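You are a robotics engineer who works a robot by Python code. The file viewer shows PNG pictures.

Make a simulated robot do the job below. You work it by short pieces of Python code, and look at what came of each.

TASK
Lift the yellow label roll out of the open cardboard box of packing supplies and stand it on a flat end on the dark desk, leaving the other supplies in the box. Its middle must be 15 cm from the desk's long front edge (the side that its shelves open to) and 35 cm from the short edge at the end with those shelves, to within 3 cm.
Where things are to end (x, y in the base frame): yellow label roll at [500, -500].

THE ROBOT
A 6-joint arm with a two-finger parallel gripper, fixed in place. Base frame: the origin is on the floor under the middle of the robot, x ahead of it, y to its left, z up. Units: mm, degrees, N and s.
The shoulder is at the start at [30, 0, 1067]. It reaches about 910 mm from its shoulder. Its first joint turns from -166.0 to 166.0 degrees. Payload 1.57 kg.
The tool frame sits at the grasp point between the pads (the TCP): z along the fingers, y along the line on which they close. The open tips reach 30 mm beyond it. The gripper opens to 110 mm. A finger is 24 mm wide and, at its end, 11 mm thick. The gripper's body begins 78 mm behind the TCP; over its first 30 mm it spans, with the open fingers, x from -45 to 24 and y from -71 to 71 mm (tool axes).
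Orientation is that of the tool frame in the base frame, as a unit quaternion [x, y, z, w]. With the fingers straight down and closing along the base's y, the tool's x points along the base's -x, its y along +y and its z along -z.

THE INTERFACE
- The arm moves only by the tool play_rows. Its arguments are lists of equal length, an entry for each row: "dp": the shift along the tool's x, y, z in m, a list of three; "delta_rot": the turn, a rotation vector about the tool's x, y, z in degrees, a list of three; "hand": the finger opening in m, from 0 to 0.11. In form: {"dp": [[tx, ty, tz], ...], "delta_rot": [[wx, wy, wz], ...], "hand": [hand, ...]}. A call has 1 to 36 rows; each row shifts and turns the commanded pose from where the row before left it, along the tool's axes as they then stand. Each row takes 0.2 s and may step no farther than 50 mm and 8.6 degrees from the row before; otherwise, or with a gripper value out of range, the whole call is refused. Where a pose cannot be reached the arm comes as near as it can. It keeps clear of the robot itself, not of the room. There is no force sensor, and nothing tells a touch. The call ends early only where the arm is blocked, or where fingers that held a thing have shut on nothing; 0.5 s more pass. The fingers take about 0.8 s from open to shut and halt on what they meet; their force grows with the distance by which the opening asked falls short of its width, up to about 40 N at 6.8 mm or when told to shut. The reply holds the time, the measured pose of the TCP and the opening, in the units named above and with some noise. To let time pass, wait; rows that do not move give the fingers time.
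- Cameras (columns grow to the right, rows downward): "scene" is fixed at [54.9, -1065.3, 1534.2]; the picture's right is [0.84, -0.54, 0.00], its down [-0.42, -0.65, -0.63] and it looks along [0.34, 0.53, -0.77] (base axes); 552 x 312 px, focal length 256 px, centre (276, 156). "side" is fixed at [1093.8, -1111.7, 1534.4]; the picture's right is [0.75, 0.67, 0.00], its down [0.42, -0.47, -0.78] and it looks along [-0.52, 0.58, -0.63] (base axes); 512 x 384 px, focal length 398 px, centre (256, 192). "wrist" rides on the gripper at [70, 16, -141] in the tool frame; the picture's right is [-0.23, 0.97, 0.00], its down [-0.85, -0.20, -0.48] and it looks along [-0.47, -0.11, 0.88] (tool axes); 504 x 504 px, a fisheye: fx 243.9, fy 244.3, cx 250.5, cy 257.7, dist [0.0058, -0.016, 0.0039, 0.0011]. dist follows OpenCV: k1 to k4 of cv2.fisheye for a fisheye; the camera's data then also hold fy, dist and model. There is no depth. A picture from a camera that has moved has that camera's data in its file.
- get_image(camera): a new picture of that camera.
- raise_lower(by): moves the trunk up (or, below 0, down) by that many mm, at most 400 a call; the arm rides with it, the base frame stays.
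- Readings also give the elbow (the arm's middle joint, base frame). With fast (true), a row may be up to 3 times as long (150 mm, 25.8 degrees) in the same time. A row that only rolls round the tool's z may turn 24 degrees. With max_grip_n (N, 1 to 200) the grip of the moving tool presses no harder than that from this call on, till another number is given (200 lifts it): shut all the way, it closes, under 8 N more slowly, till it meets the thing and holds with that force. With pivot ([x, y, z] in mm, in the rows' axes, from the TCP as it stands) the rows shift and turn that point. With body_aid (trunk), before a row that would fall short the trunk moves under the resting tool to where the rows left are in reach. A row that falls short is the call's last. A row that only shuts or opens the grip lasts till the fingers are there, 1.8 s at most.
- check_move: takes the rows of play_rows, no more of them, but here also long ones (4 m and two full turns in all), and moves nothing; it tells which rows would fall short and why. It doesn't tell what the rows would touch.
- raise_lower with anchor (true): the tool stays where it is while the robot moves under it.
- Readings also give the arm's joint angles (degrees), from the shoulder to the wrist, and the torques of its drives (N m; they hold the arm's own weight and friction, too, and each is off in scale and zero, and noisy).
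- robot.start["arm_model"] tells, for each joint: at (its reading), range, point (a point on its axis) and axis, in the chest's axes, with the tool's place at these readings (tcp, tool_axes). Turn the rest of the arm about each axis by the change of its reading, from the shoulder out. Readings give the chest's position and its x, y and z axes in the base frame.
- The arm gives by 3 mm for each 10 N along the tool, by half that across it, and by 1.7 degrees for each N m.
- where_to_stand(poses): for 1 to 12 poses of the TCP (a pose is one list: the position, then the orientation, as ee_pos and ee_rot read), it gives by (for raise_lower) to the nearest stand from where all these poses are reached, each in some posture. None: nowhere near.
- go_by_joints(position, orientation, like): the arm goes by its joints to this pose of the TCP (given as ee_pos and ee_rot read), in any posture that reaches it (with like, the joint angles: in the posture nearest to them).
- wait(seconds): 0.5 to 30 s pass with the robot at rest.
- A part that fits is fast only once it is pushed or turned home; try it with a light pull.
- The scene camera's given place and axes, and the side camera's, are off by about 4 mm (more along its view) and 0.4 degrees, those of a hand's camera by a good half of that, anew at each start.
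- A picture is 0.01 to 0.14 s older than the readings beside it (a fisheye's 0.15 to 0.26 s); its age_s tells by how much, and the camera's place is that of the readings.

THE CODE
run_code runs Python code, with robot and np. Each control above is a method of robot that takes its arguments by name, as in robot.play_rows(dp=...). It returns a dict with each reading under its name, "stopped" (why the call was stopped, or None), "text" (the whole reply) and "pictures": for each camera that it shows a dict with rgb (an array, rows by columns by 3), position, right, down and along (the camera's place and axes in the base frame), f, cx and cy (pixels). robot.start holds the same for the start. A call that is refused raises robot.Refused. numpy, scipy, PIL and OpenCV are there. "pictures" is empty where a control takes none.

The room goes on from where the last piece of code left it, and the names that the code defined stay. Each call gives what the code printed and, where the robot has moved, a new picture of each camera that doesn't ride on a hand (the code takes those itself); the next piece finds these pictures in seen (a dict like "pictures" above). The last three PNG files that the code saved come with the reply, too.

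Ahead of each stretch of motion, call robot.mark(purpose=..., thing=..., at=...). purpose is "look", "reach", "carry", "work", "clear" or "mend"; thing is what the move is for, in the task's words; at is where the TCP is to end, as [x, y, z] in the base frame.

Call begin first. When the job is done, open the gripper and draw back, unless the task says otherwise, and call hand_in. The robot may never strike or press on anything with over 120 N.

Request:
begin()

```text
The code runs in /workdir/runs/start0.
time: 0.0
ee_pos: [530.1, -112.4, 1047.3]
ee_rot: [0.0, 1.0, 0.0, 0.0]
gripper_width: 109.8
joint angles: [12.6, 29.2, 0.0, 77.8, -25.3, 86.8, -37.9]
joint torques: [0.95, -16.89, 0.23, -6.91, 0.08, 0.01, 0.01]
elbow: [225.8, -41.5, 1350.2]
trunk travel left (down, up): [-60.0, 530.0]
chest position: [-0.6, -0.5, 1066.9]
chest axes: [[1.0, -0.0004, 0.0], [0.0004, 1.0, 0.0], [0.0, 0.0, 1.0]]
at 0 s; pictures: scene, side
```

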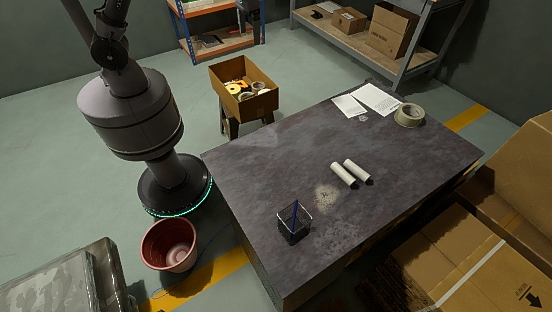

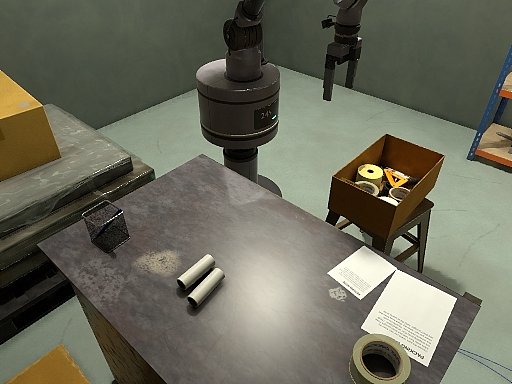

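```python
from PIL import Image
import cv2, json
s=robot.start
for k,v in s.items():
    if k!='pictures': print(k,':',v)
for c,p in s['pictures'].items():
    print(c,{k:v for k,v in p.items() if k!='rgb'})
w=robot.get_image(camera='wrist')
print(w.keys())
pw=w['pictures']['wrist']
print({k:v for k,v in pw.items() if k!='rgb'})
def save(p,name,box=None,sc=2):
    im=Image.fromarray(np.asarray(p['rgb']).astype(np.uint8))
    if box: im=im.crop(box)
    im=im.resize((int(im.width*sc),int(im.height*sc)),Image.BICUBIC); im.save(name)
save(pw,'w.png')
save(s['pictures']['scene'],'sc.png',(195,45,295,145),9)
save(s['pictures']['side'],'si.png',(320,125,450,255),8)
```

```text
stopped : None
text : time: 0.0
ee_pos: [530.1, -112.4, 1047.3]
ee_rot: [0.0, 1.0, 0.0, 0.0]
gripper_width: 109.8
joint angles: [12.6, 29.2, 0.0, 77.8, -25.3, 86.8, -37.9]
joint torques: [0.95, -16.89, 0.23, -6.91, 0.08, 0.01, 0.01]
elbow: [225.8, -41.5, 1350.2]
trunk travel left (down, up): [-60.0, 530.0]
chest position: [-0.6, -0.5, 1066.9]
chest axes: [[1.0, -0.0004, 0.0], [0.0004, 1.0, 0.0], [0.0, 0.0, 1.0]]
time : 0.0
ee_pos : [530.1, -112.4, 1047.3]
ee_rot : [0.0, 1.0, 0.0, 0.0]
gripper_width : 109.8
joint angles : [12.6, 29.2, 0.0, 77.8, -25.3, 86.8, -37.9]
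joint torques : [0.95, -16.89, 0.23, -6.91, 0.08, 0.01, 0.01]
elbow : [225.8, -41.5, 1350.2]
trunk travel left (down, up) : [-60.0, 530.0]
chest position : [-0.6, -0.5, 1066.9]
chest axes : [[1.0, -0.0004, 0.0], [0.0004, 1.0, 0.0], [0.0, 0.0, 1.0]]
arm_model : {'at': [12.62, 29.23, 0.0, 77.76, -25.31, 86.79, -37.9], 'range': [[-164.0, 164.0], [-84.0, 118.0], [0.0, 0.0], [2.0, 147.0], [-164.0, 164.0], [-164.0, 164.0], [-172.0, 172.0]], 'point': [[30.0, 0.0, -161.9], [30.0, 0.0, 0.0], [79.1, -11.0, 89.9], [224.6, -43.6, 281.7], [329.6, -67.1, 287.0], [530.7, -112.1, 224.0], [530.7, -112.1, 154.0]], 'axis': [[0.0, 0.0, -1.0], [0.2184, 0.9759, 0.0], [0.0, 0.0, 0.0], [0.2184, 0.9759, 0.0], [0.9333, -0.2089, -0.2922], [0.5322, 0.6831, -0.5002], [0.0, 0.0, -1.0]], 'slides': [False, False, False, False, False, False, False], 'tcp': [530.7, -112.1, -19.0], 'tool_axes': [[-1.0, 0.0004, 0.0], [0.0004, 1.0, 0.0], [0.0, 0.0, -1.0]]}
scene {'position': array([   54.9, -1065.3,  1534.2]), 'right': array([ 0.8433, -0.5375,  0.    ]), 'down': array([-0.4159, -0.6525, -0.6334]), 'along': array([ 0.3405,  0.5342, -0.7738]), 'f': 255.8, 'cx': 276.0, 'cy': 156.0, 'age_s': 0.026}
wrist {'position': array([ 461.5,  -98. , 1188.5]), 'right': array([ 2.275e-01,  9.738e-01, -4.000e-04]), 'down': array([ 0.8559, -0.1998,  0.477 ]), 'along': array([ 0.4644, -0.1089, -0.8789]), 'f': 243.9, 'cx': 250.5, 'cy': 257.7, 'fy': 244.3, 'dist': array([ 0.0058, -0.016 ,  0.0039,  0.0011]), 'model': 'fisheye', 'age_s': 0.224}
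side {'position': array([ 1093.8, -1111.7,  1534.4]), 'right': array([0.7458, 0.6662, 0.    ]), 'down': array([ 0.4192, -0.4693, -0.7771]), 'along': array([-0.5177,  0.5796, -0.6293]), 'f': 397.7, 'cx': 256.0, 'cy': 192.0, 'age_s': 0.034}
dict_keys(['stopped', 'text', 'taken', 'pictures'])
{'position': array([ 461.5,  -98. , 1188.5]), 'right': array([ 2.275e-01,  9.738e-01, -4.000e-04]), 'down': array([ 0.8559, -0.1998,  0.477 ]), 'along': array([ 0.4644, -0.1089, -0.8789]), 'f': 243.9, 'cx': 250.5, 'cy': 257.7, 'fy': 244.3, 'dist': array([ 0.0058, -0.016 ,  0.0039,  0.0011]), 'model': 'fisheye', 'age_s': 0.224}
at 0 s; pictures: w.png, sc.png, si.png
```

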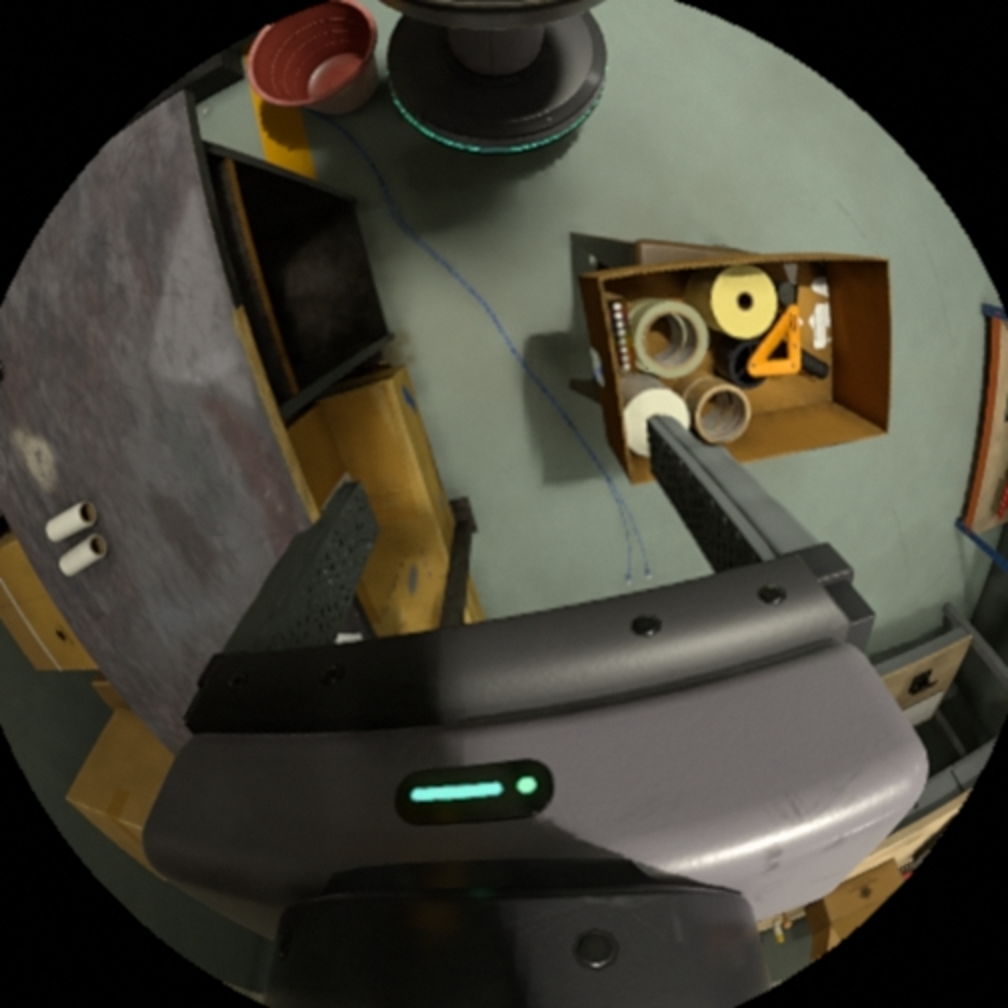

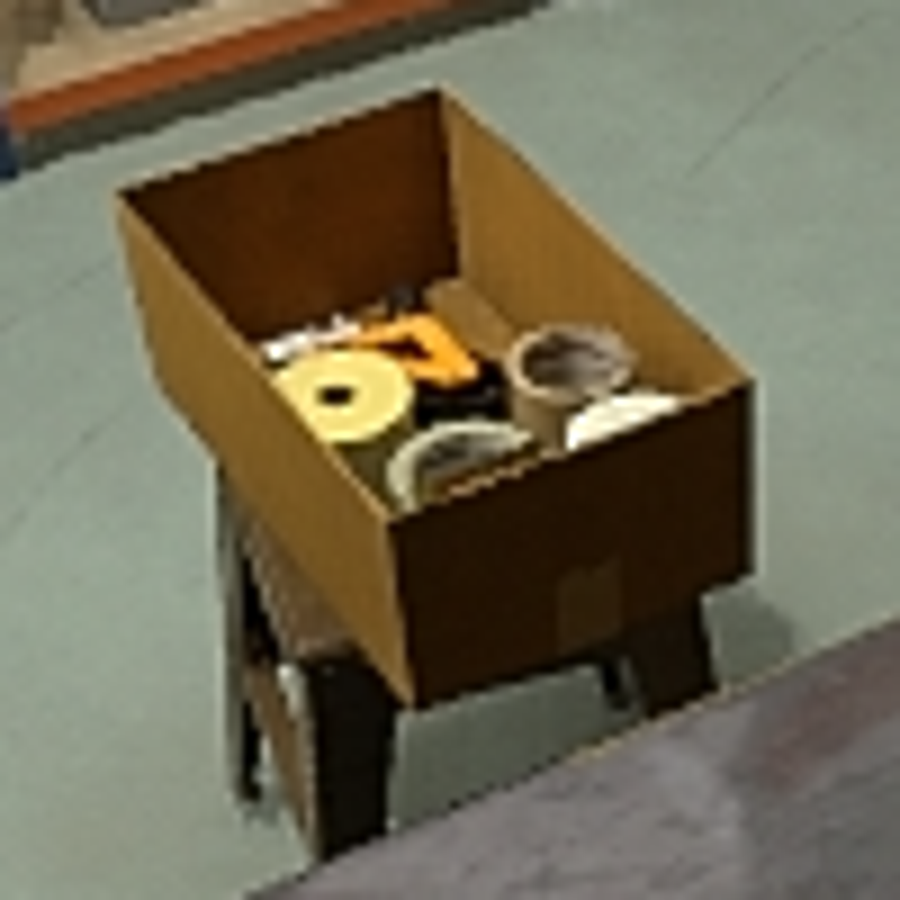

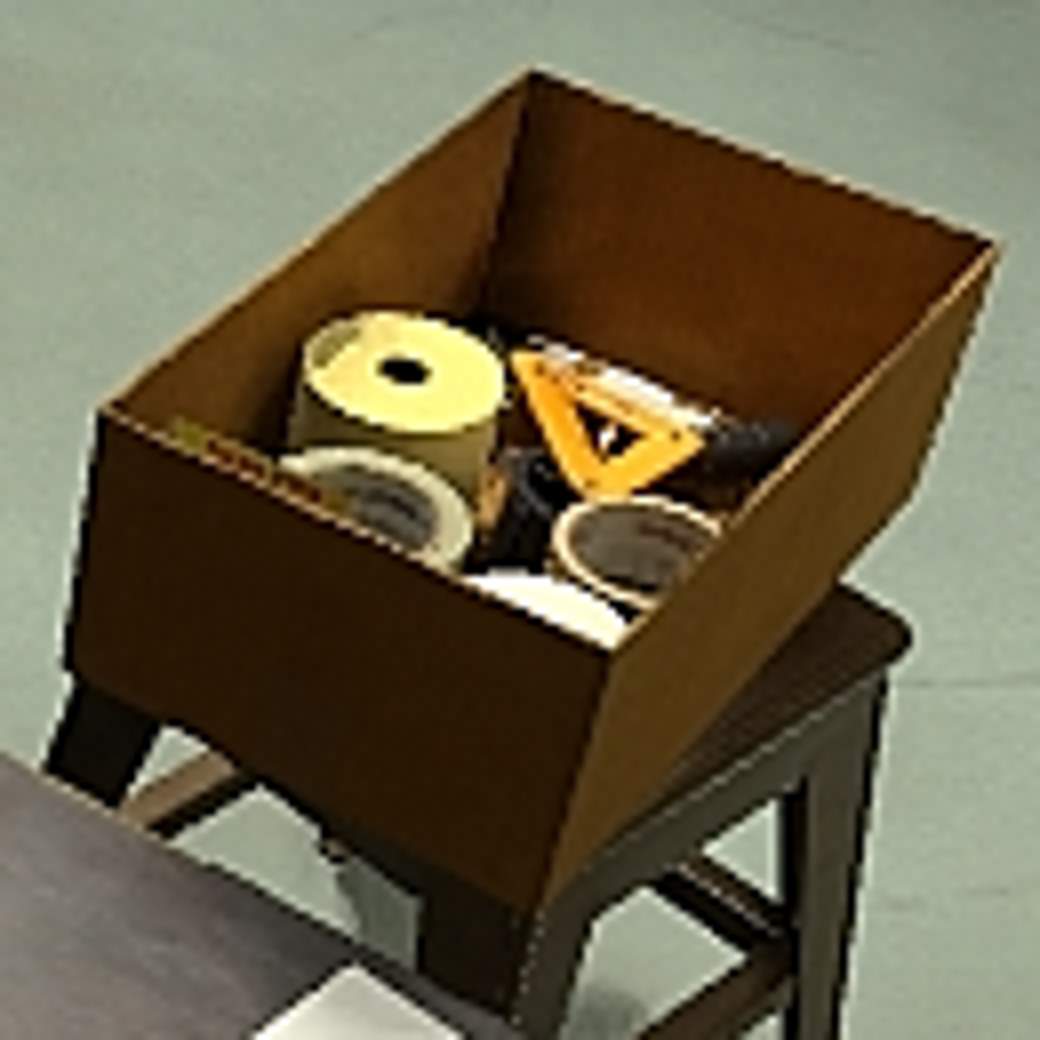

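```python
from scipy.spatial.transform import Rotation as R
from scipy.optimize import least_squares
P0=dict(s['pictures']); P0['wrist']=pw
def ray(p,u,v):
    # u,v continuous coordinates (pixel corner at 0)
    if p.get('model')=='fisheye':
        K=np.array([[p['f'],0,p['cx']],[0,p['fy'],p['cy']],[0,0,1]])
        x=(u-p['cx'])/p['f']; y=(v-p['cy'])/p['fy']; rd=np.hypot(x,y); th=rd; k=p['dist']
        for _ in range(20):
            th=rd/(1+k[0]*th**2+k[1]*th**4+k[2]*th**6+k[3]*th**8)
        d=np.array([x/rd*np.sin(th),y/rd*np.sin(th),np.cos(th)])
    else:
        d=np.array([(u-p['cx'])/p['f'],(v-p['cy'])/p['f'],1.])
    D=d[0]*np.array(p['right'])+d[1]*np.array(p['down'])+d[2]*np.array(p['along'])
    return np.array(p['position'],float),D/np.linalg.norm(D)
def proj(p,X):
    X=np.atleast_2d(X)-np.array(p['position'])
    x=X@np.array(p['right']);y=X@np.array(p['down']);z=X@np.array(p['along'])
    if p.get('model')=='fisheye':
        r=np.hypot(x,y);th=np.arctan2(r,z);k=p['dist']
        rd=th*(1+k[0]*th**2+k[1]*th**4+k[2]*th**6+k[3]*th**8)
        return np.c_[p['cx']+p['f']*rd*x/r,p['cy']+p['fy']*rd*y/r]
    return np.c_[p['cx']+p['f']*x/z,p['cy']+p['f']*y/z]
def tri(obs):
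    A=np.zeros((3,3));b=np.zeros(3)
    rs=[ray(*o) for o in obs]
    for o,d in rs:
        M=np.eye(3)-np.outer(d,d);A+=M;b+=M@o
    X=np.linalg.solve(A,b)
    return X.round(1),[round(float(np.linalg.norm(np.cross(X-o,d))),1) for o,d in rs]
def onz(p,u,v,z):
    o,d=ray(p,u,v); return (o+d*(z-o[2])/d[2]).round(1)
sc=lambda x,y:(P0['scene'],195+x/9,45+y/9)
si=lambda x,y:(P0['side'],320+x/8,125+y/8)
wr=lambda x,y:(pw,x/2,y/2)
print('roll',tri([sc(337,396),si(403,371),wr(745,301)]))
print('c1',tri([sc(390,522),si(102,410),wr(598,275)]))
print('c2',tri([sc(752,378),si(613,655),wr(631,481)]))
print('c3',tri([sc(442,88),si(1000,242),wr(889,432)]))
print('c4',tri([sc(116,193),si(530,66),wr(889,260)]))
print('brown tape',tri([sc(572,362),si(645,550),wr(722,415)]))
print('clear tape',tri([sc(470,472),si(370,515),wr(671,339)]))
print('desk corner',tri([(P0['scene'],201,154.5),(P0['side'],203,154),wr(187,92)]))
print('desk corner2',tri([(P0['scene'],283,299),(P0['side'],37.5,245)]))
save(pw,'w.png',(280,110,460,260),6)
save(P0['scene'],'sc.png',(180,60,500,312),3.5)
save(P0['side'],'si.png',(20,130,512,384),2.5)
```

```text
roll (array([549.6, 224.4, 548.3]), [1.6, 2.6, 1.1])
c1 (array([488.9,  11.3, 609.5]), [1.2, 1.5, 2.5])
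c2 (array([758.3,  11. , 610.1]), [3.1, 1.9, 2.2])
c3 (array([759.5, 452.4, 610.2]), [1.6, 3.7, 3.3])
c4 (array([491.9, 451.7, 610.1]), [1.1, 3.6, 3.6])
brown tape (array([711.5, 173.2, 545.7]), [1.6, 2.4, 1.1])
clear tape (array([592.9, 110. , 540.2]), [0.7, 1.3, 1.9])
desk corner (array([ 155.1, -349. ,  742.1]), [1.8, 1.9, 1.4])
desk corner2 (array([ 147.7, -951.9,  738.4]), [4.2, 4.2])
at 0 s; pictures: w.png, sc.png, si.png
```

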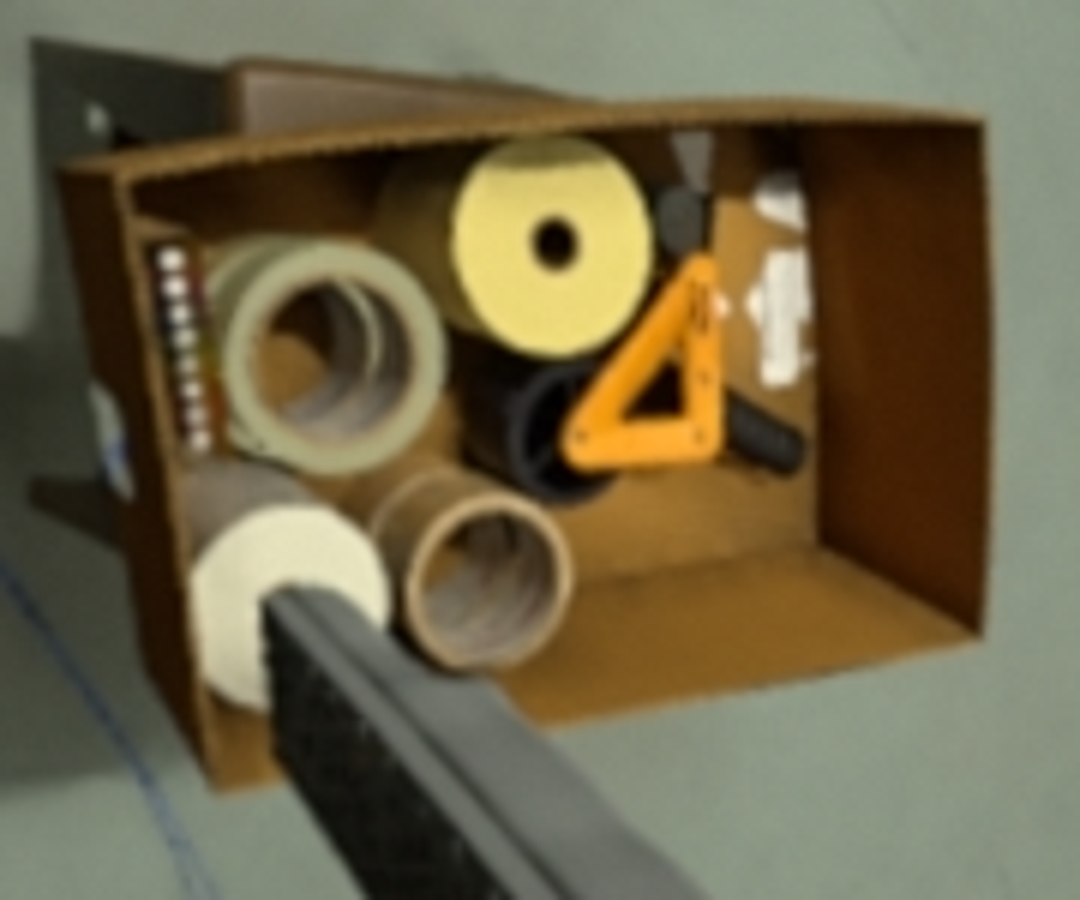

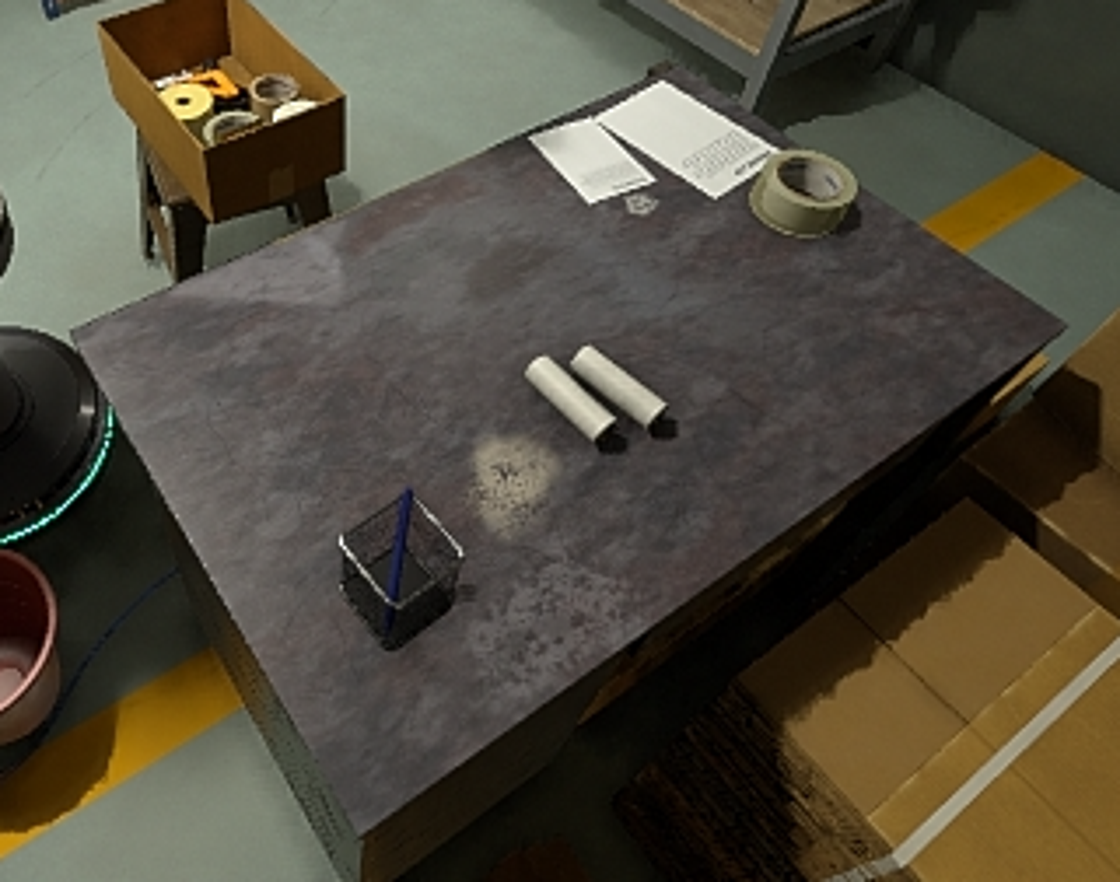

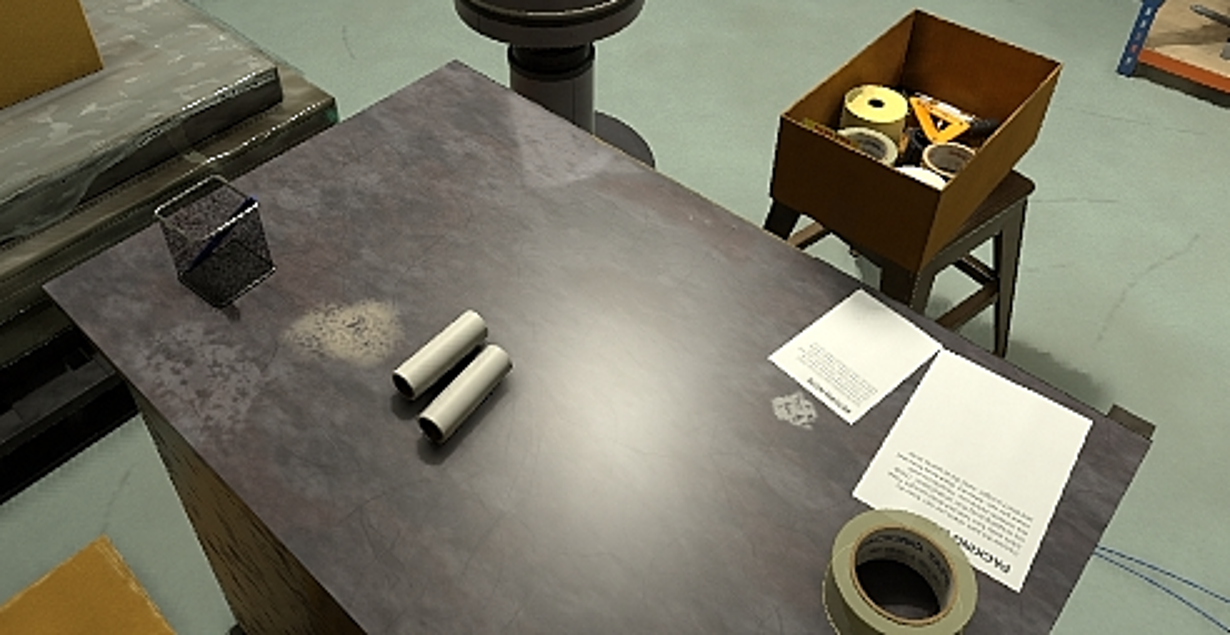

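```python
def rect(p,z,x0,x1,y0,y1,res=3,name=None,grid=50,gam=1.0):
    # rows = x, columns = y
    xs=np.arange(x0,x1,1/res);ys=np.arange(y0,y1,1/res)
    Y,X=np.meshgrid(ys,xs)
    uv=proj(p,np.c_[X.ravel(),Y.ravel(),np.full(X.size,z)])-0.5
    im=cv2.remap(np.asarray(p['rgb']).astype(np.uint8),uv[:,0].reshape(X.shape).astype(np.float32),uv[:,1].reshape(X.shape).astype(np.float32),cv2.INTER_CUBIC)
    im=(255*(im/255.)**gam).astype(np.uint8)
    im=np.ascontiguousarray(im)
    if grid:
        for x in range(int(np.ceil(x0/grid)*grid),int(x1),grid):
            cv2.putText(im,str(x),(2,int((x-x0)*res)),0,0.5,(0,255,255),1)
            for y in range(int(np.ceil(y0/grid)*grid),int(y1),grid):
                cv2.drawMarker(im,(int((y-y0)*res),int((x-x0)*res)),(0,255,255),cv2.MARKER_CROSS,8,1)
        for y in range(int(np.ceil(y0/grid)*grid),int(y1),grid):
            cv2.putText(im,str(y),(int((y-y0)*res),12),0,0.5,(0,255,255),1)
    if name: Image.fromarray(im).save(name)
    return im
rect(pw,548,460,780,0,400,2.7,'a.png',gam=.7)
rect(P0['side'],548,460,780,0,400,2.7,'b.png',gam=.7)
rect(P0['scene'],548,460,780,0,400,2.7,'c.png',gam=.7)
print('box bottom',tri([sc(413,708),si(65,672)]),tri([sc(752,575),si(540,912)]))
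print(robot.where_to_stand(poses=[[550,224,540,0,1,0,0],[550,224,900,0,1,0,0],[500,-500,820,0,1,0,0]]))
```

```text
box bottom (array([490.7,  17. , 440.9]), [4.1, 4.1]) (array([759.7,  10.2, 446.4]), [0.8, 0.8])
{'stopped': None, 'text': 'by: None', 'by': None, 'pictures': {}}
at 0 s; pictures: scene, side, a.png, b.png, c.png
```

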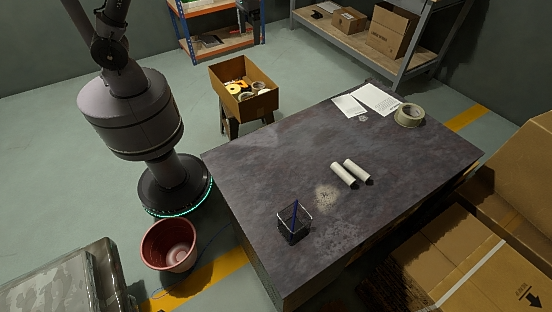

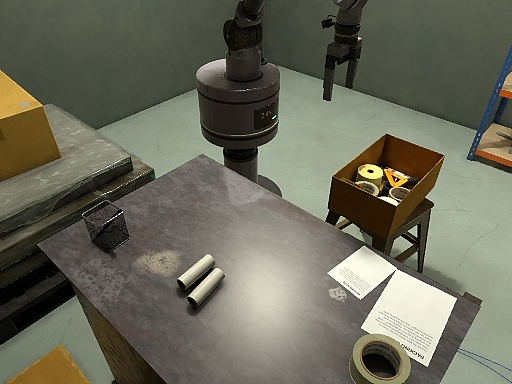

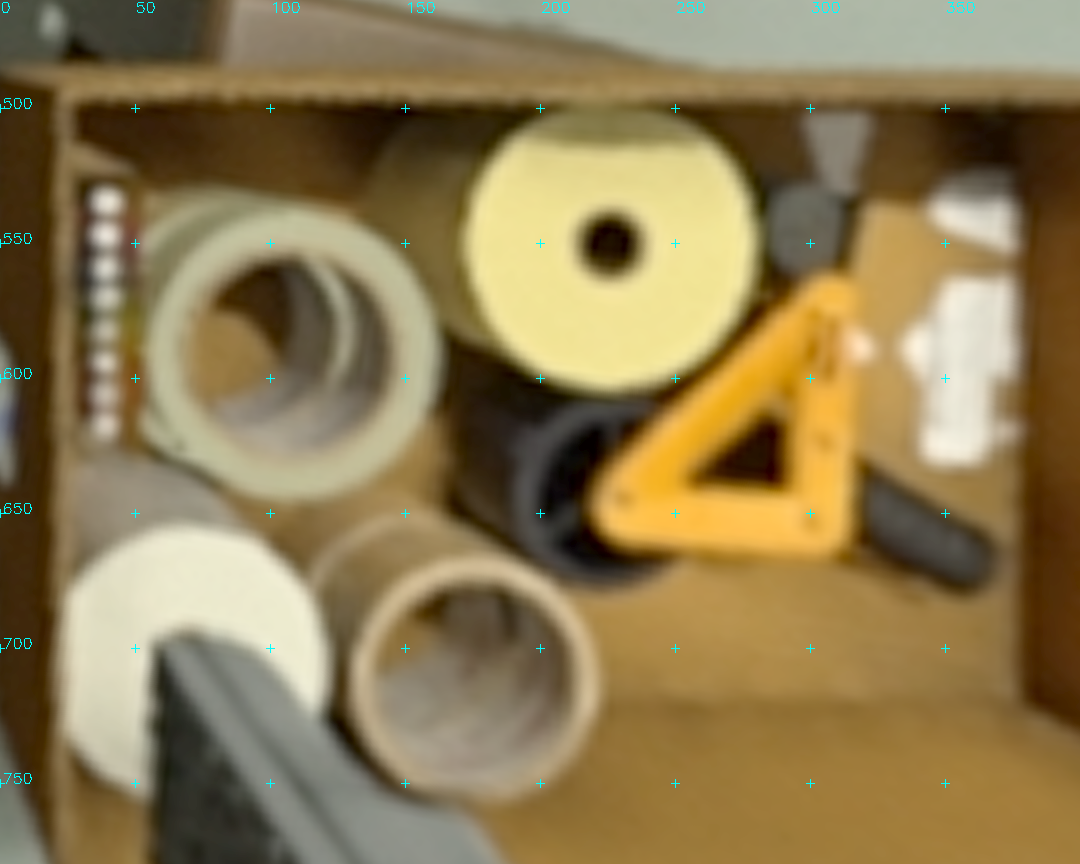

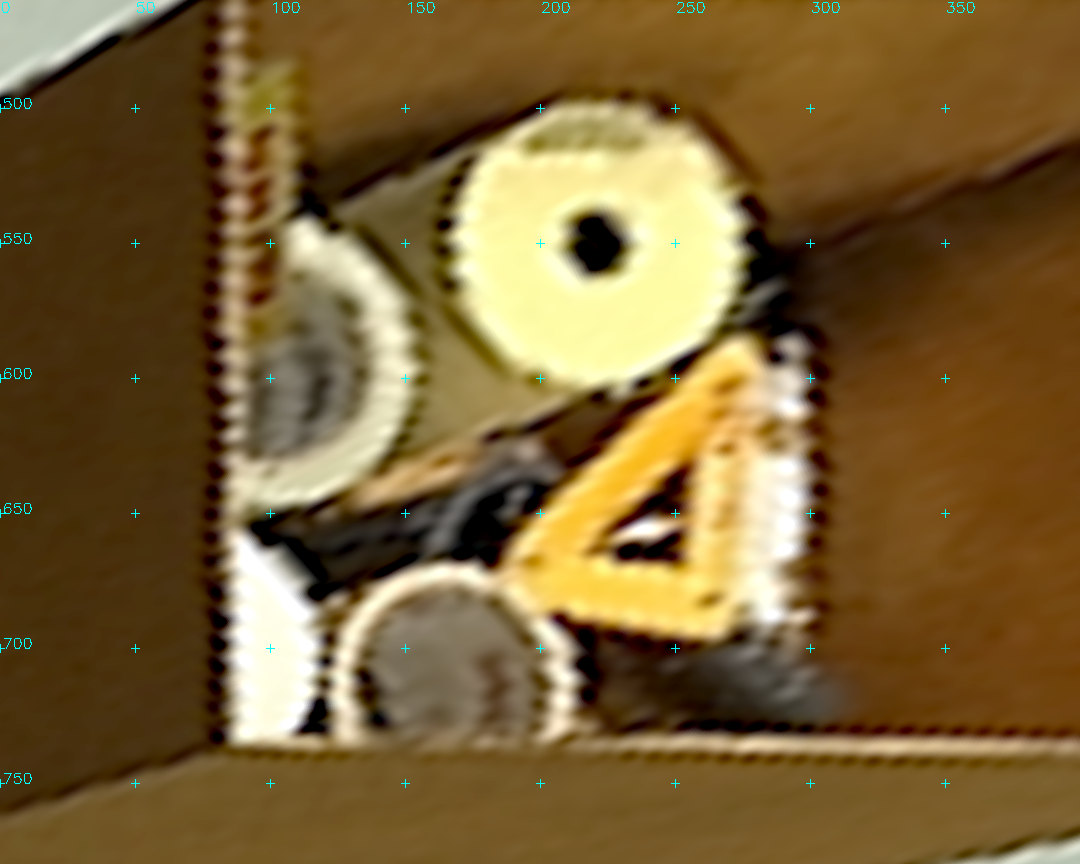

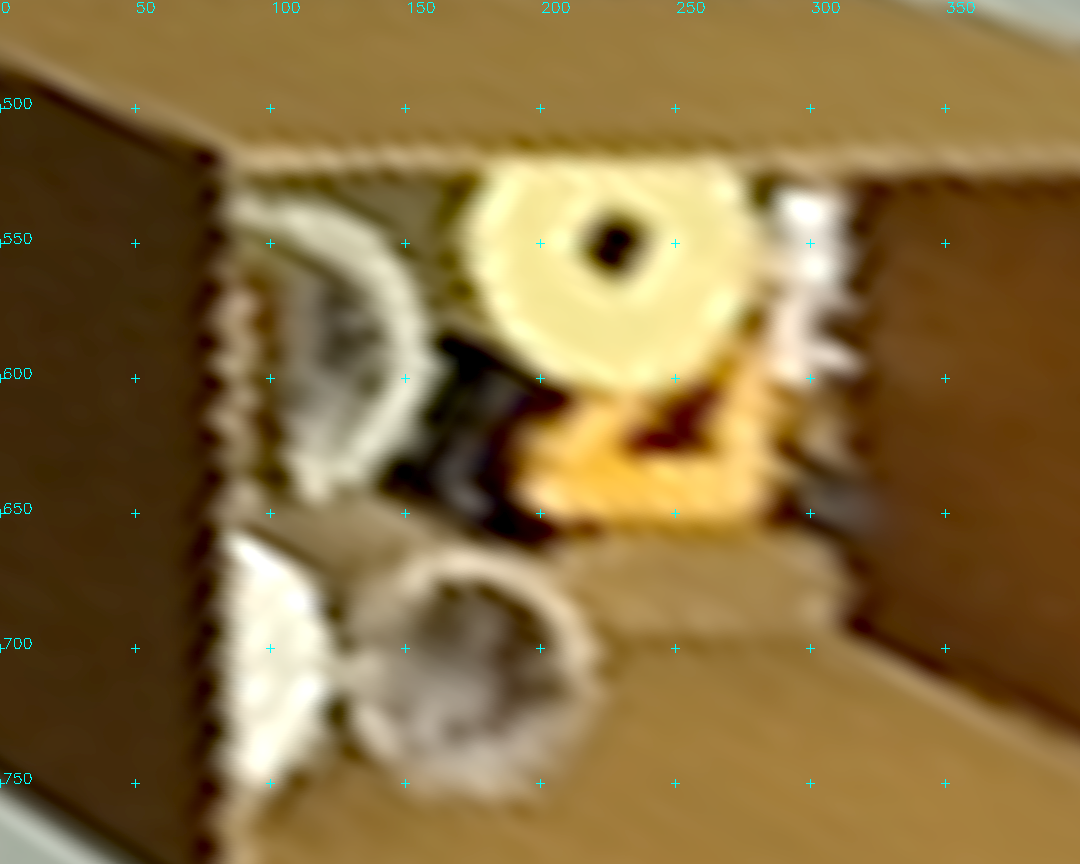

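```python
def avg(cam,n=8):
    ps=[robot.get_image(camera=cam)['pictures'][cam] for _ in range(n)]
    p=dict(ps[-1]); p['rgb']=np.mean([np.asarray(q['rgb'],float) for q in ps],0)
    for k in ('position','right','down','along'):
        p[k]=np.mean([q[k] for q in ps],0)
    print(cam,'pos sd',np.std([q['position'] for q in ps],0))
    return p
pw0=avg('wrist')
T=np.array(s['ee_pos']);Rt=R.from_quat(s['ee_rot']).as_matrix()
print((pw0['position']-T)@Rt, pw0['right']@Rt,pw0['down']@Rt,pw0['along']@Rt)
def rect_tool(p,T,Rt,y,res=6):
    xs=np.arange(-50,50,1/res);zs=np.arange(-90,50,1/res)
    X,Z=np.meshgrid(xs,zs)
    W=T+np.c_[X.ravel(),np.full(X.size,y),Z.ravel()]@Rt.T
    uv=proj(p,W)-0.5
    im=cv2.remap(np.asarray(p['rgb']).astype(np.float32),uv[:,0].reshape(X.shape).astype(np.float32),uv[:,1].reshape(X.shape).astype(np.float32),cv2.INTER_CUBIC)
    im=np.ascontiguousarray((255*(im.clip(0,255)/255.)**.6).astype(np.uint8))
    for x in range(-40,50,10):
        for z in range(-80,50,10):
            cv2.drawMarker(im,(int((x+50)*res),int((z+90)*res)),(255,0,0) if (x==0 or z==0) else (0,255,255),cv2.MARKER_CROSS,6,1)
    return im
Image.fromarray(np.hstack([rect_tool(pw0,T,Rt,-55),rect_tool(pw0,T,Rt,55)])).save('a.png')
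ps0=avg('side');pc0=avg('scene')
save(ps0,'b.png',(305,0,385,115),9)
save(pw0,'c.png',(90,190,450,380),3.5)
def ori(yaw,tilt):
    # yaw about base z; tilt: fingers point outward (toward yawed +x)
    return R.from_euler('z',yaw,degrees=True)*R.from_euler('y',-tilt,degrees=True)*R.from_quat([0,1,0,0])
for t in (0,5,8,10,12,15):
    print(t,robot.where_to_stand(poses=[[550,224,540,*ori(0,t).as_quat()]])['by'],robot.where_to_stand(poses=[[500,-500,835,*ori(-47,t).as_quat()]])['by'])
```

```text
wrist pos sd [0. 0. 0.]
[  68.6   14.4 -141.2] [-2.275e-01  9.738e-01  4.000e-04] [-0.8559 -0.1998 -0.477 ] [-0.4644 -0.1089  0.8789]
side pos sd [0.00000000e+00 0.00000000e+00 2.27373675e-13]
scene pos sd [7.10542736e-15 0.00000000e+00 2.27373675e-13]
0 None None
5 0.0 None
8 0.0 None
10 0.0 None
12 0.0 None
15 0.0 0.0
at 0 s; pictures: scene, side, a.png, b.png, c.png
```

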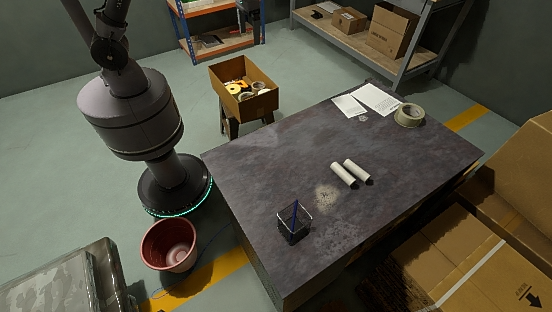

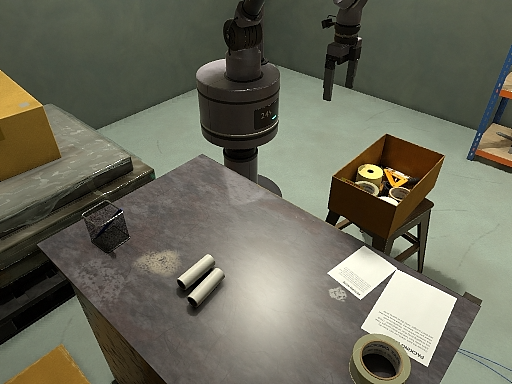

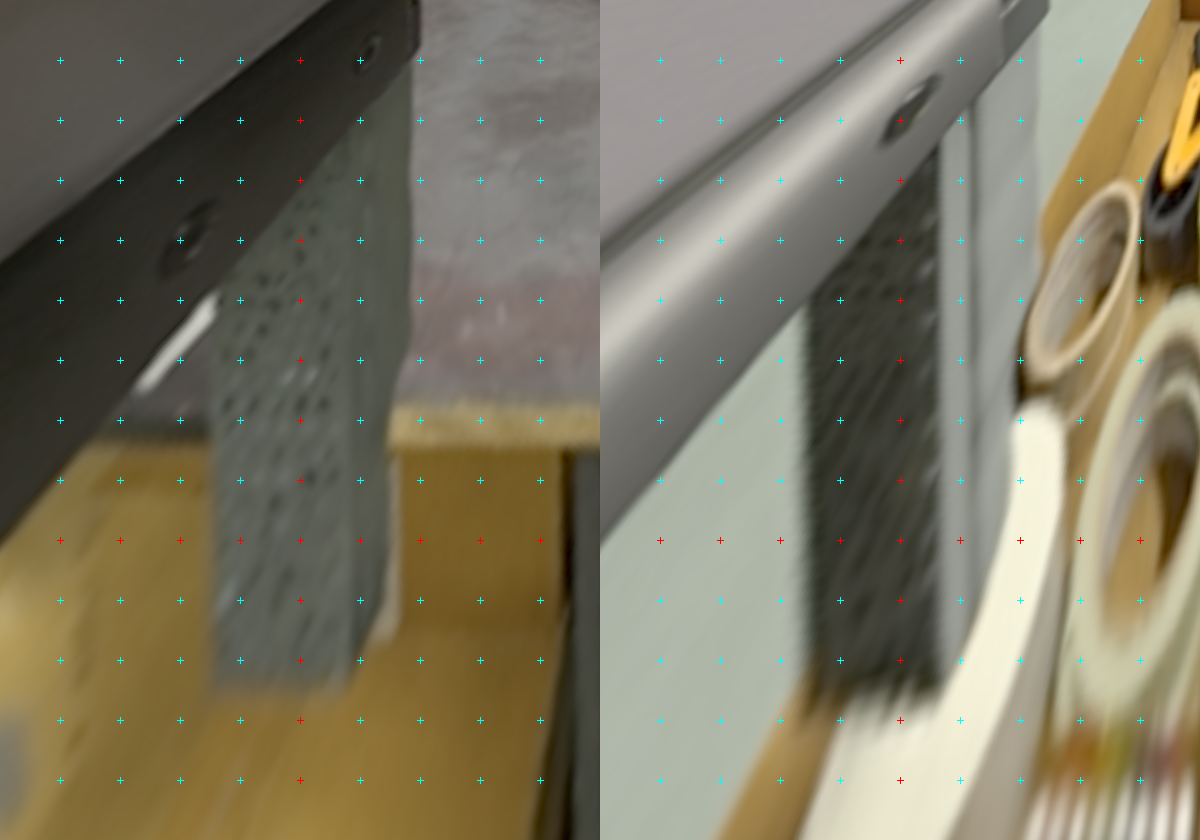

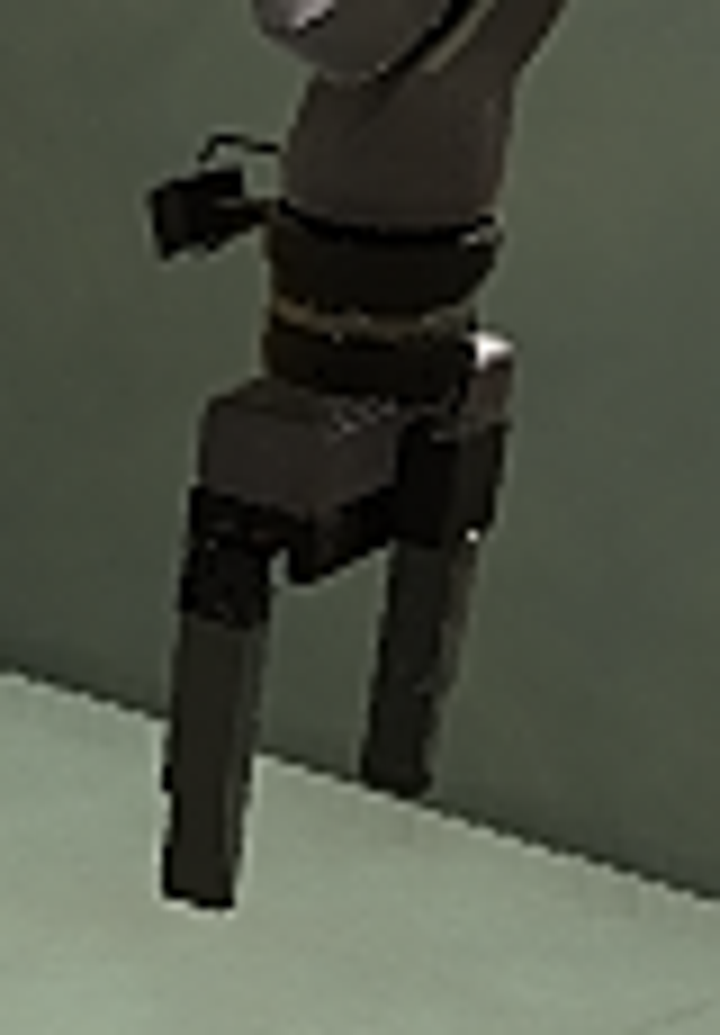

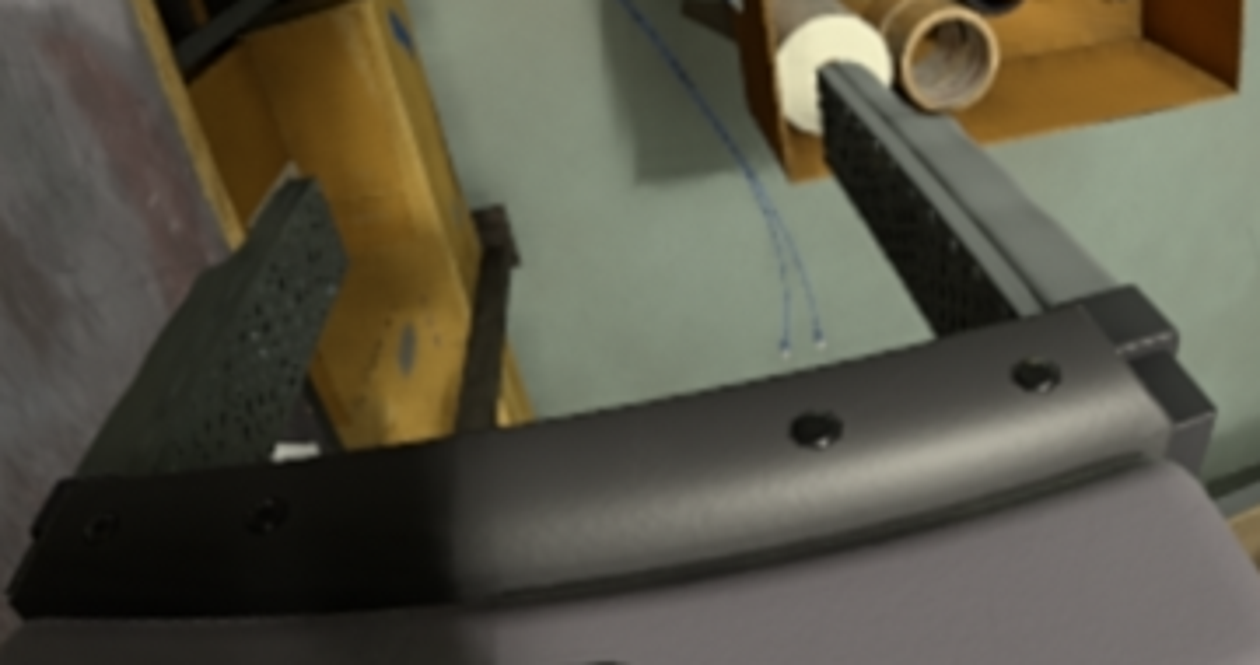

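```python
from scipy.ndimage import map_coordinates, gaussian_filter1d
def samp(p,W):
    uv=proj(p,W)-0.5
    im=np.asarray(p['rgb'],float)
    return np.stack([map_coordinates(im[...,c],[uv[:,1],uv[:,0]],order=3) for c in range(3)],-1)
def edges(p,c,z,r0,r1,angs,sign=-1):
    rr=np.arange(r0,r1,0.05);out=[]
    A=np.radians(np.array(angs))
    W=np.stack([c[0]+np.outer(np.cos(A),rr),c[1]+np.outer(np.sin(A),rr),np.full((len(A),len(rr)),z)],-1)
    V=samp(p,W.reshape(-1,3)).reshape(len(A),len(rr),3)@np.array([.3,.6,.1])
    for i in range(len(A)):
        g=sign*np.gradient(gaussian_filter1d(V[i],6));k=np.argmax(g[10:-10])+10
        out.append([*W[i,k],g[k]])
    return np.array(out)
def fitc(E):
    f=least_squares(lambda q:np.hypot(E[:,0]-q[0],E[:,1]-q[1])-q[2],[E[:,0].mean(),E[:,1].mean(),30],loss='soft_l1',f_scale=.4)
    return f.x.round(2),np.median(abs(f.fun)).round(2)
for nm,p,c in (('w',pw0,(551,226)),('side',ps0,(550,221))):
    print(nm,fitc(edges(p,c,548,46,61,range(-140,140,5))),fitc(edges(p,c,548,5,20,range(0,360,10),1)))
# heights of neighbours
w6=lambda x,y:(pw,280+x/6,110+y/6)
print('tri tip',tri([w6(705,265),si(522,360)]),tri([w6(578,440),si(595,485)]),tri([w6(703,440),si(690,440),sc(425,322)]))
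for z in (548,520,500,480,450): print(z,onz(*w6(680,220),z),onz(*w6(655,220),z),onz(*w6(690,150),z))
rect(pw0,548,470,660,120,350,5,'a.png',gam=.6)
```

```text
w (array([550.67, 226.16,  53.57]), np.float64(0.24)) (array([550.68, 225.83,  12.04]), np.float64(0.16))
side (array([549.58, 221.16,  53.08]), np.float64(0.64)) (array([550.13, 221.07,  12.11]), np.float64(0.44))
tri tip (array([571.7, 333.9, 506.3]), [3.2, 3.2]) (array([655.5, 245.8, 512.9]), [1.0, 1.0]) (array([669.8, 330.7, 502.9]), [1.1, 1.7, 2.1])
548 [544.2 297.6 548. ] [543.3 283.  548. ] [510.4 308.  548. ]
520 [547.8 314.9 520. ] [546.8 299.6 520. ] [512.5 325.7 520. ]
500 [550.4 327.2 500. ] [549.4 311.5 500. ] [514.  338.4 500. ]
480 [553.  339.6 480. ] [551.9 323.4 480. ] [515.5 351.1 480. ]
450 [556.8 358.1 450. ] [555.8 341.2 450. ] [517.8 370.1 450. ]
at 0 s; pictures: a.png
```

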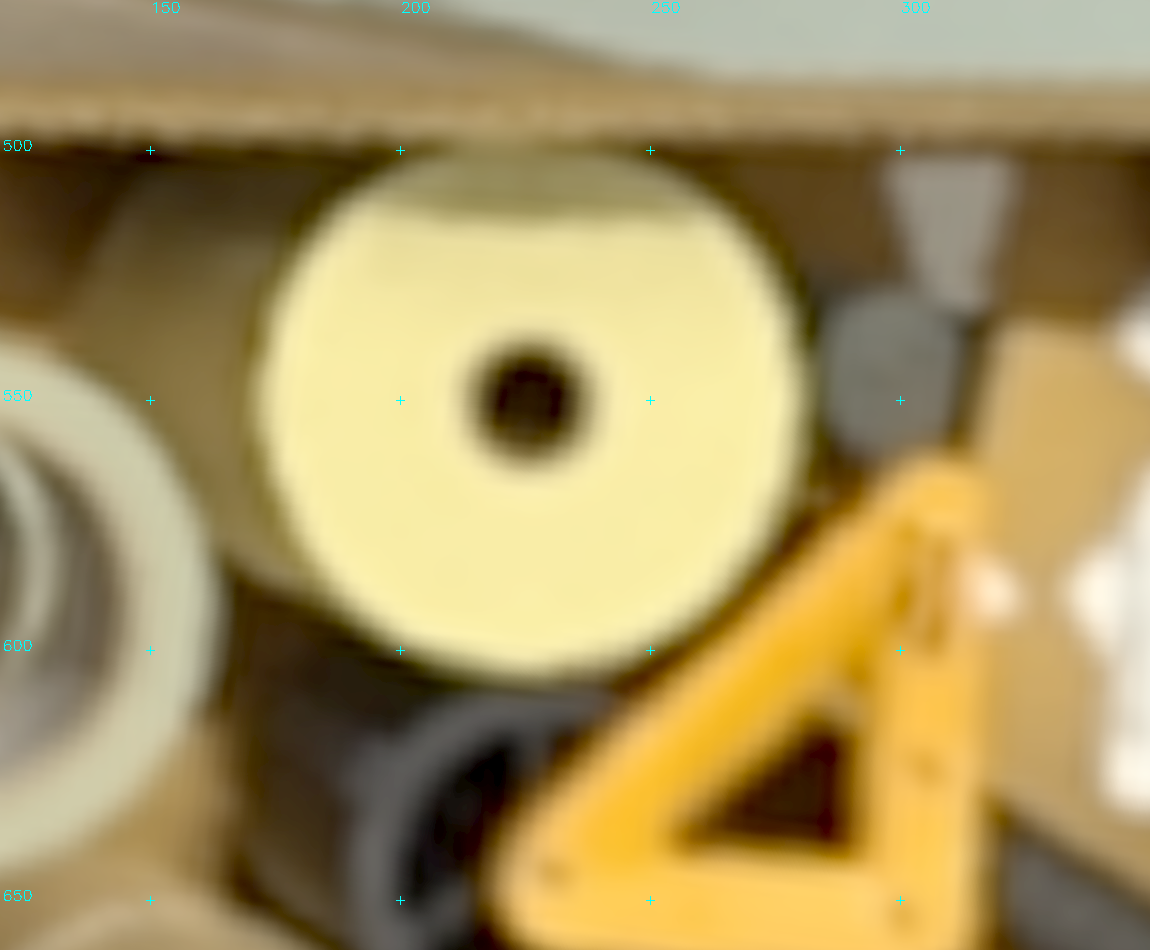

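```python
am=s['arm_model'];chest=np.array(s['chest position'])
idx=[0,1,3,4,5,6]
def fk(q):
    Rr=np.eye(3);t=np.zeros(3)
    for j,i in enumerate(idx):
        a=np.array(am['axis'][i]);a/=np.linalg.norm(a);pt=np.array(am['point'][i])
        Ri=R.from_rotvec(a*np.radians(q[j]-am['at'][i])).as_matrix()
        t=t+Rr@(pt-Ri@pt);Rr=Rr@Ri
    return chest+Rr@np.array(am['tcp'])+t,R.from_matrix(Rr@np.array(am['tool_axes']).T)
lo=np.array([am['range'][i][0] for i in idx]);hi=np.array([am['range'][i][1] for i in idx])
def ik(p,r,q0):
    def f(q):
        a,b=fk(q);return np.r_[a-p,200*(b*r.inv()).as_rotvec()]
    o=least_squares(f,q0,bounds=(lo,hi));return o.x,np.linalg.norm(o.fun)
q0=np.array(am['at'])[idx]
from scipy.spatial.transform import Slerp
def follow(ways,q,n=8):
    p,r=fk(q)
    for P,Rr in ways:
        sl=Slerp([0,1],R.concatenate([r,Rr]));e=0
        for k in range(1,n+1):
            q,er=ik(p+(np.array(P)-p)*k/n,sl(k/n),q);e=max(e,er)
        print('  ',P,q.round(0),round(e,1));p,r=np.array(P,float),Rr
    return q
for tilt in (10,13,16):
    print('tilt',tilt)
    q=follow([([548,224,680],ori(-10,tilt)),([548,224,546],ori(-10,tilt)),([555,224,760],ori(-10,tilt)),([560,-100,900],ori(-25,tilt))],q0)
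    for yaw in (-20,-35,-50,-65,-80):
        print(yaw,end='');follow([([500,-500,843],ori(yaw,tilt))],q)
```

```text
tilt 10
   [548, 224, 680] [-26.  67.  81. -21.  29.  41.] 0.0
   [548, 224, 546] [-26.  88.  63. -22.  25.  44.] 0.0
   [555, 224, 760] [-26.  57.  84. -21.  37.  35.] 0.0
   [560, -100, 900] [  9.  37.  94. -16.  46.   7.] 0.0
-20   [500, -500, 843] [ 48.  71.  37. -16.  75. -51.] 0.0
-35   [500, -500, 843] [ 47.  69.  40. -17.  72. -33.] 0.0
-50   [500, -500, 843] [ 46.  69.  41. -20.  71. -16.] 0.0
-65   [500, -500, 843] [ 46.  70.  39. -24.  73.   1.] 0.0
-80   [500, -500, 843] [ 45.  72.  35. -28.  77.  16.] 0.0
tilt 13
   [548, 224, 680] [-27.  66.  83. -28.  25.  50.] 0.0
   [548, 224, 546] [-27.  87.  66. -31.  21.  55.] 0.0
   [555, 224, 760] [-26.  56.  86. -25.  32.  42.] 0.0
   [560, -100, 900] [  9.  36.  97. -17.  41.  10.] 0.0
-20   [500, -500, 843] [ 49.  67.  45. -11.  66. -51.] 0.0
-35   [500, -500, 843] [ 48.  66.  48. -13.  63. -31.] 0.0
-50   [500, -500, 843] [ 46.  66.  49. -18.  62. -13.] 0.0
-65   [500, -500, 843] [ 45.  66.  47. -23.  64.   5.] 0.0
-80   [500, -500, 843] [ 44.  68.  43. -28.  69.  21.] 0.0
tilt 16
   [548, 224, 680] [-28.  66.  86. -38.  21.  62.] 0.0
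   [548, 224, 546] [-28.  86.  69. -44.  18.  71.] 0.0
   [555, 224, 760] [-27.  56.  89. -31.  28.  51.] 0.0
   [560, -100, 900] [  9.  34. 100. -18.  35.  14.] 0.0
-20   [500, -500, 843] [ 49.  65.  51.  -6.  59. -51.] 0.0
-35   [500, -500, 843] [ 48.  63.  54. -10.  55. -30.] 0.0
-50   [500, -500, 843] [ 46.  63.  55. -16.  54. -10.] 0.0
-65   [500, -500, 843] [ 45.  64.  53. -22.  57.   9.] 0.0
-80   [500, -500, 843] [ 43.  66.  49. -29.  62.  26.] 0.0
at 0 s; pictures: none, as the robot has not moved
```

```python
cur_p=np.array([530.3,-112.4,1047.6]);cur_r=R.from_quat([0,1,0,0])
def torows(poses,p=None,r=None):
    p=cur_p if p is None else p; r=cur_r if r is None else r
    dp=[];dr=[]
    for P,Rr in poses:
        P=np.array(P,float)
        dp.append((r.inv().apply(P-p)/1000).tolist());dr.append(np.degrees((r.inv()*Rr).as_rotvec()).tolist());p,r=P,Rr
    return dp,dr
for tilt in (0,4,7,10):
    ways=[([548,224,680],ori(-10,tilt)),([548,224,543],ori(-10,tilt)),([555,224,760],ori(-10,tilt)),([560,-100,900],ori(-25,tilt)),([500,-500,890],ori(-45,tilt)),([500,-500,838],ori(-45,tilt))]
    dp,dr=torows(ways)
    print(tilt,robot.check_move(dp=dp,delta_rot=dr,hand=[.11]*len(dp))['text'])
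    follow(ways,q0)
```

```text
0 would fall short: row 5, 6 (row 5: the arm is stretched; short by 44.0 mm and 2.0 degrees; no clear posture reaches the last pose from here; it does with the tool turned by [0.0, -30.0, 0.0] degrees about the base axes; with body_aid the robot looks for a place from which the rows are in reach)
   [548, 224, 680] [-23.  71.  70. -12.  46.  22.] 0.0
   [548, 224, 543] [-23.  93.  49. -12.  44.  22.] 0.0
   [555, 224, 760] [-23.  62.  73. -14.  53.  19.] 0.0
   [560, -100, 900] [ 11.  43.  82. -18.  64.  -3.] 0.0
   [500, -500, 890] [ 47.  78.  13. -32. 103. -34.] 16.1
   [500, -500, 838] [ 47.  83.  13. -30.  98. -32.] 15.8
4 would fall short: row 5, 6 (row 5: the arm is stretched; short by 13.0 mm and 1.0 degrees; no clear posture reaches the last pose from here; it does with the tool turned by [-11.0, -11.0, 0.0] degrees about the base axes; with body_aid the robot looks for a place from which the rows are in reach)
   [548, 224, 680] [-24.  69.  75. -14.  39.  28.] 0.0
   [548, 224, 543] [-24.  91.  55. -14.  36.  29.] 0.0
   [555, 224, 760] [-24.  60.  77. -16.  46.  25.] 0.0
   [560, -100, 900] [ 10.  40.  87. -17.  57.   1.] 0.0
   [500, -500, 890] [ 47.  78.  13. -31. 101. -33.] 5.4
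   [500, -500, 838] [ 47.  83.  13. -29.  96. -31.] 5.0
7 every row is in reach
   [548, 224, 680] [-25.  68.  78. -17.  33.  34.] 0.0
   [548, 224, 543] [-25.  89.  59. -17.  30.  35.] 0.0
   [555, 224, 760] [-25.  58.  81. -18.  41.  30.] 0.0
   [560, -100, 900] [ 10.  39.  91. -16.  51.   3.] 0.0
   [500, -500, 890] [ 47.  72.  26. -26.  90. -28.] 0.0
   [500, -500, 838] [ 47.  75.  30. -23.  81. -25.] 0.0
10 every row is in reach
   [548, 224, 680] [-26.  67.  81. -21.  29.  41.] 0.0
   [548, 224, 543] [-26.  88.  63. -22.  25.  44.] 0.0
   [555, 224, 760] [-26.  57.  84. -21.  37.  35.] 0.0
   [560, -100, 900] [  9.  37.  94. -16.  46.   7.] 0.0
   [500, -500, 890] [ 47.  66.  39. -21.  77. -24.] 0.0
   [500, -500, 838] [ 47.  70.  41. -19.  70. -21.] 0.0
at 0 s; pictures: scene, side
```

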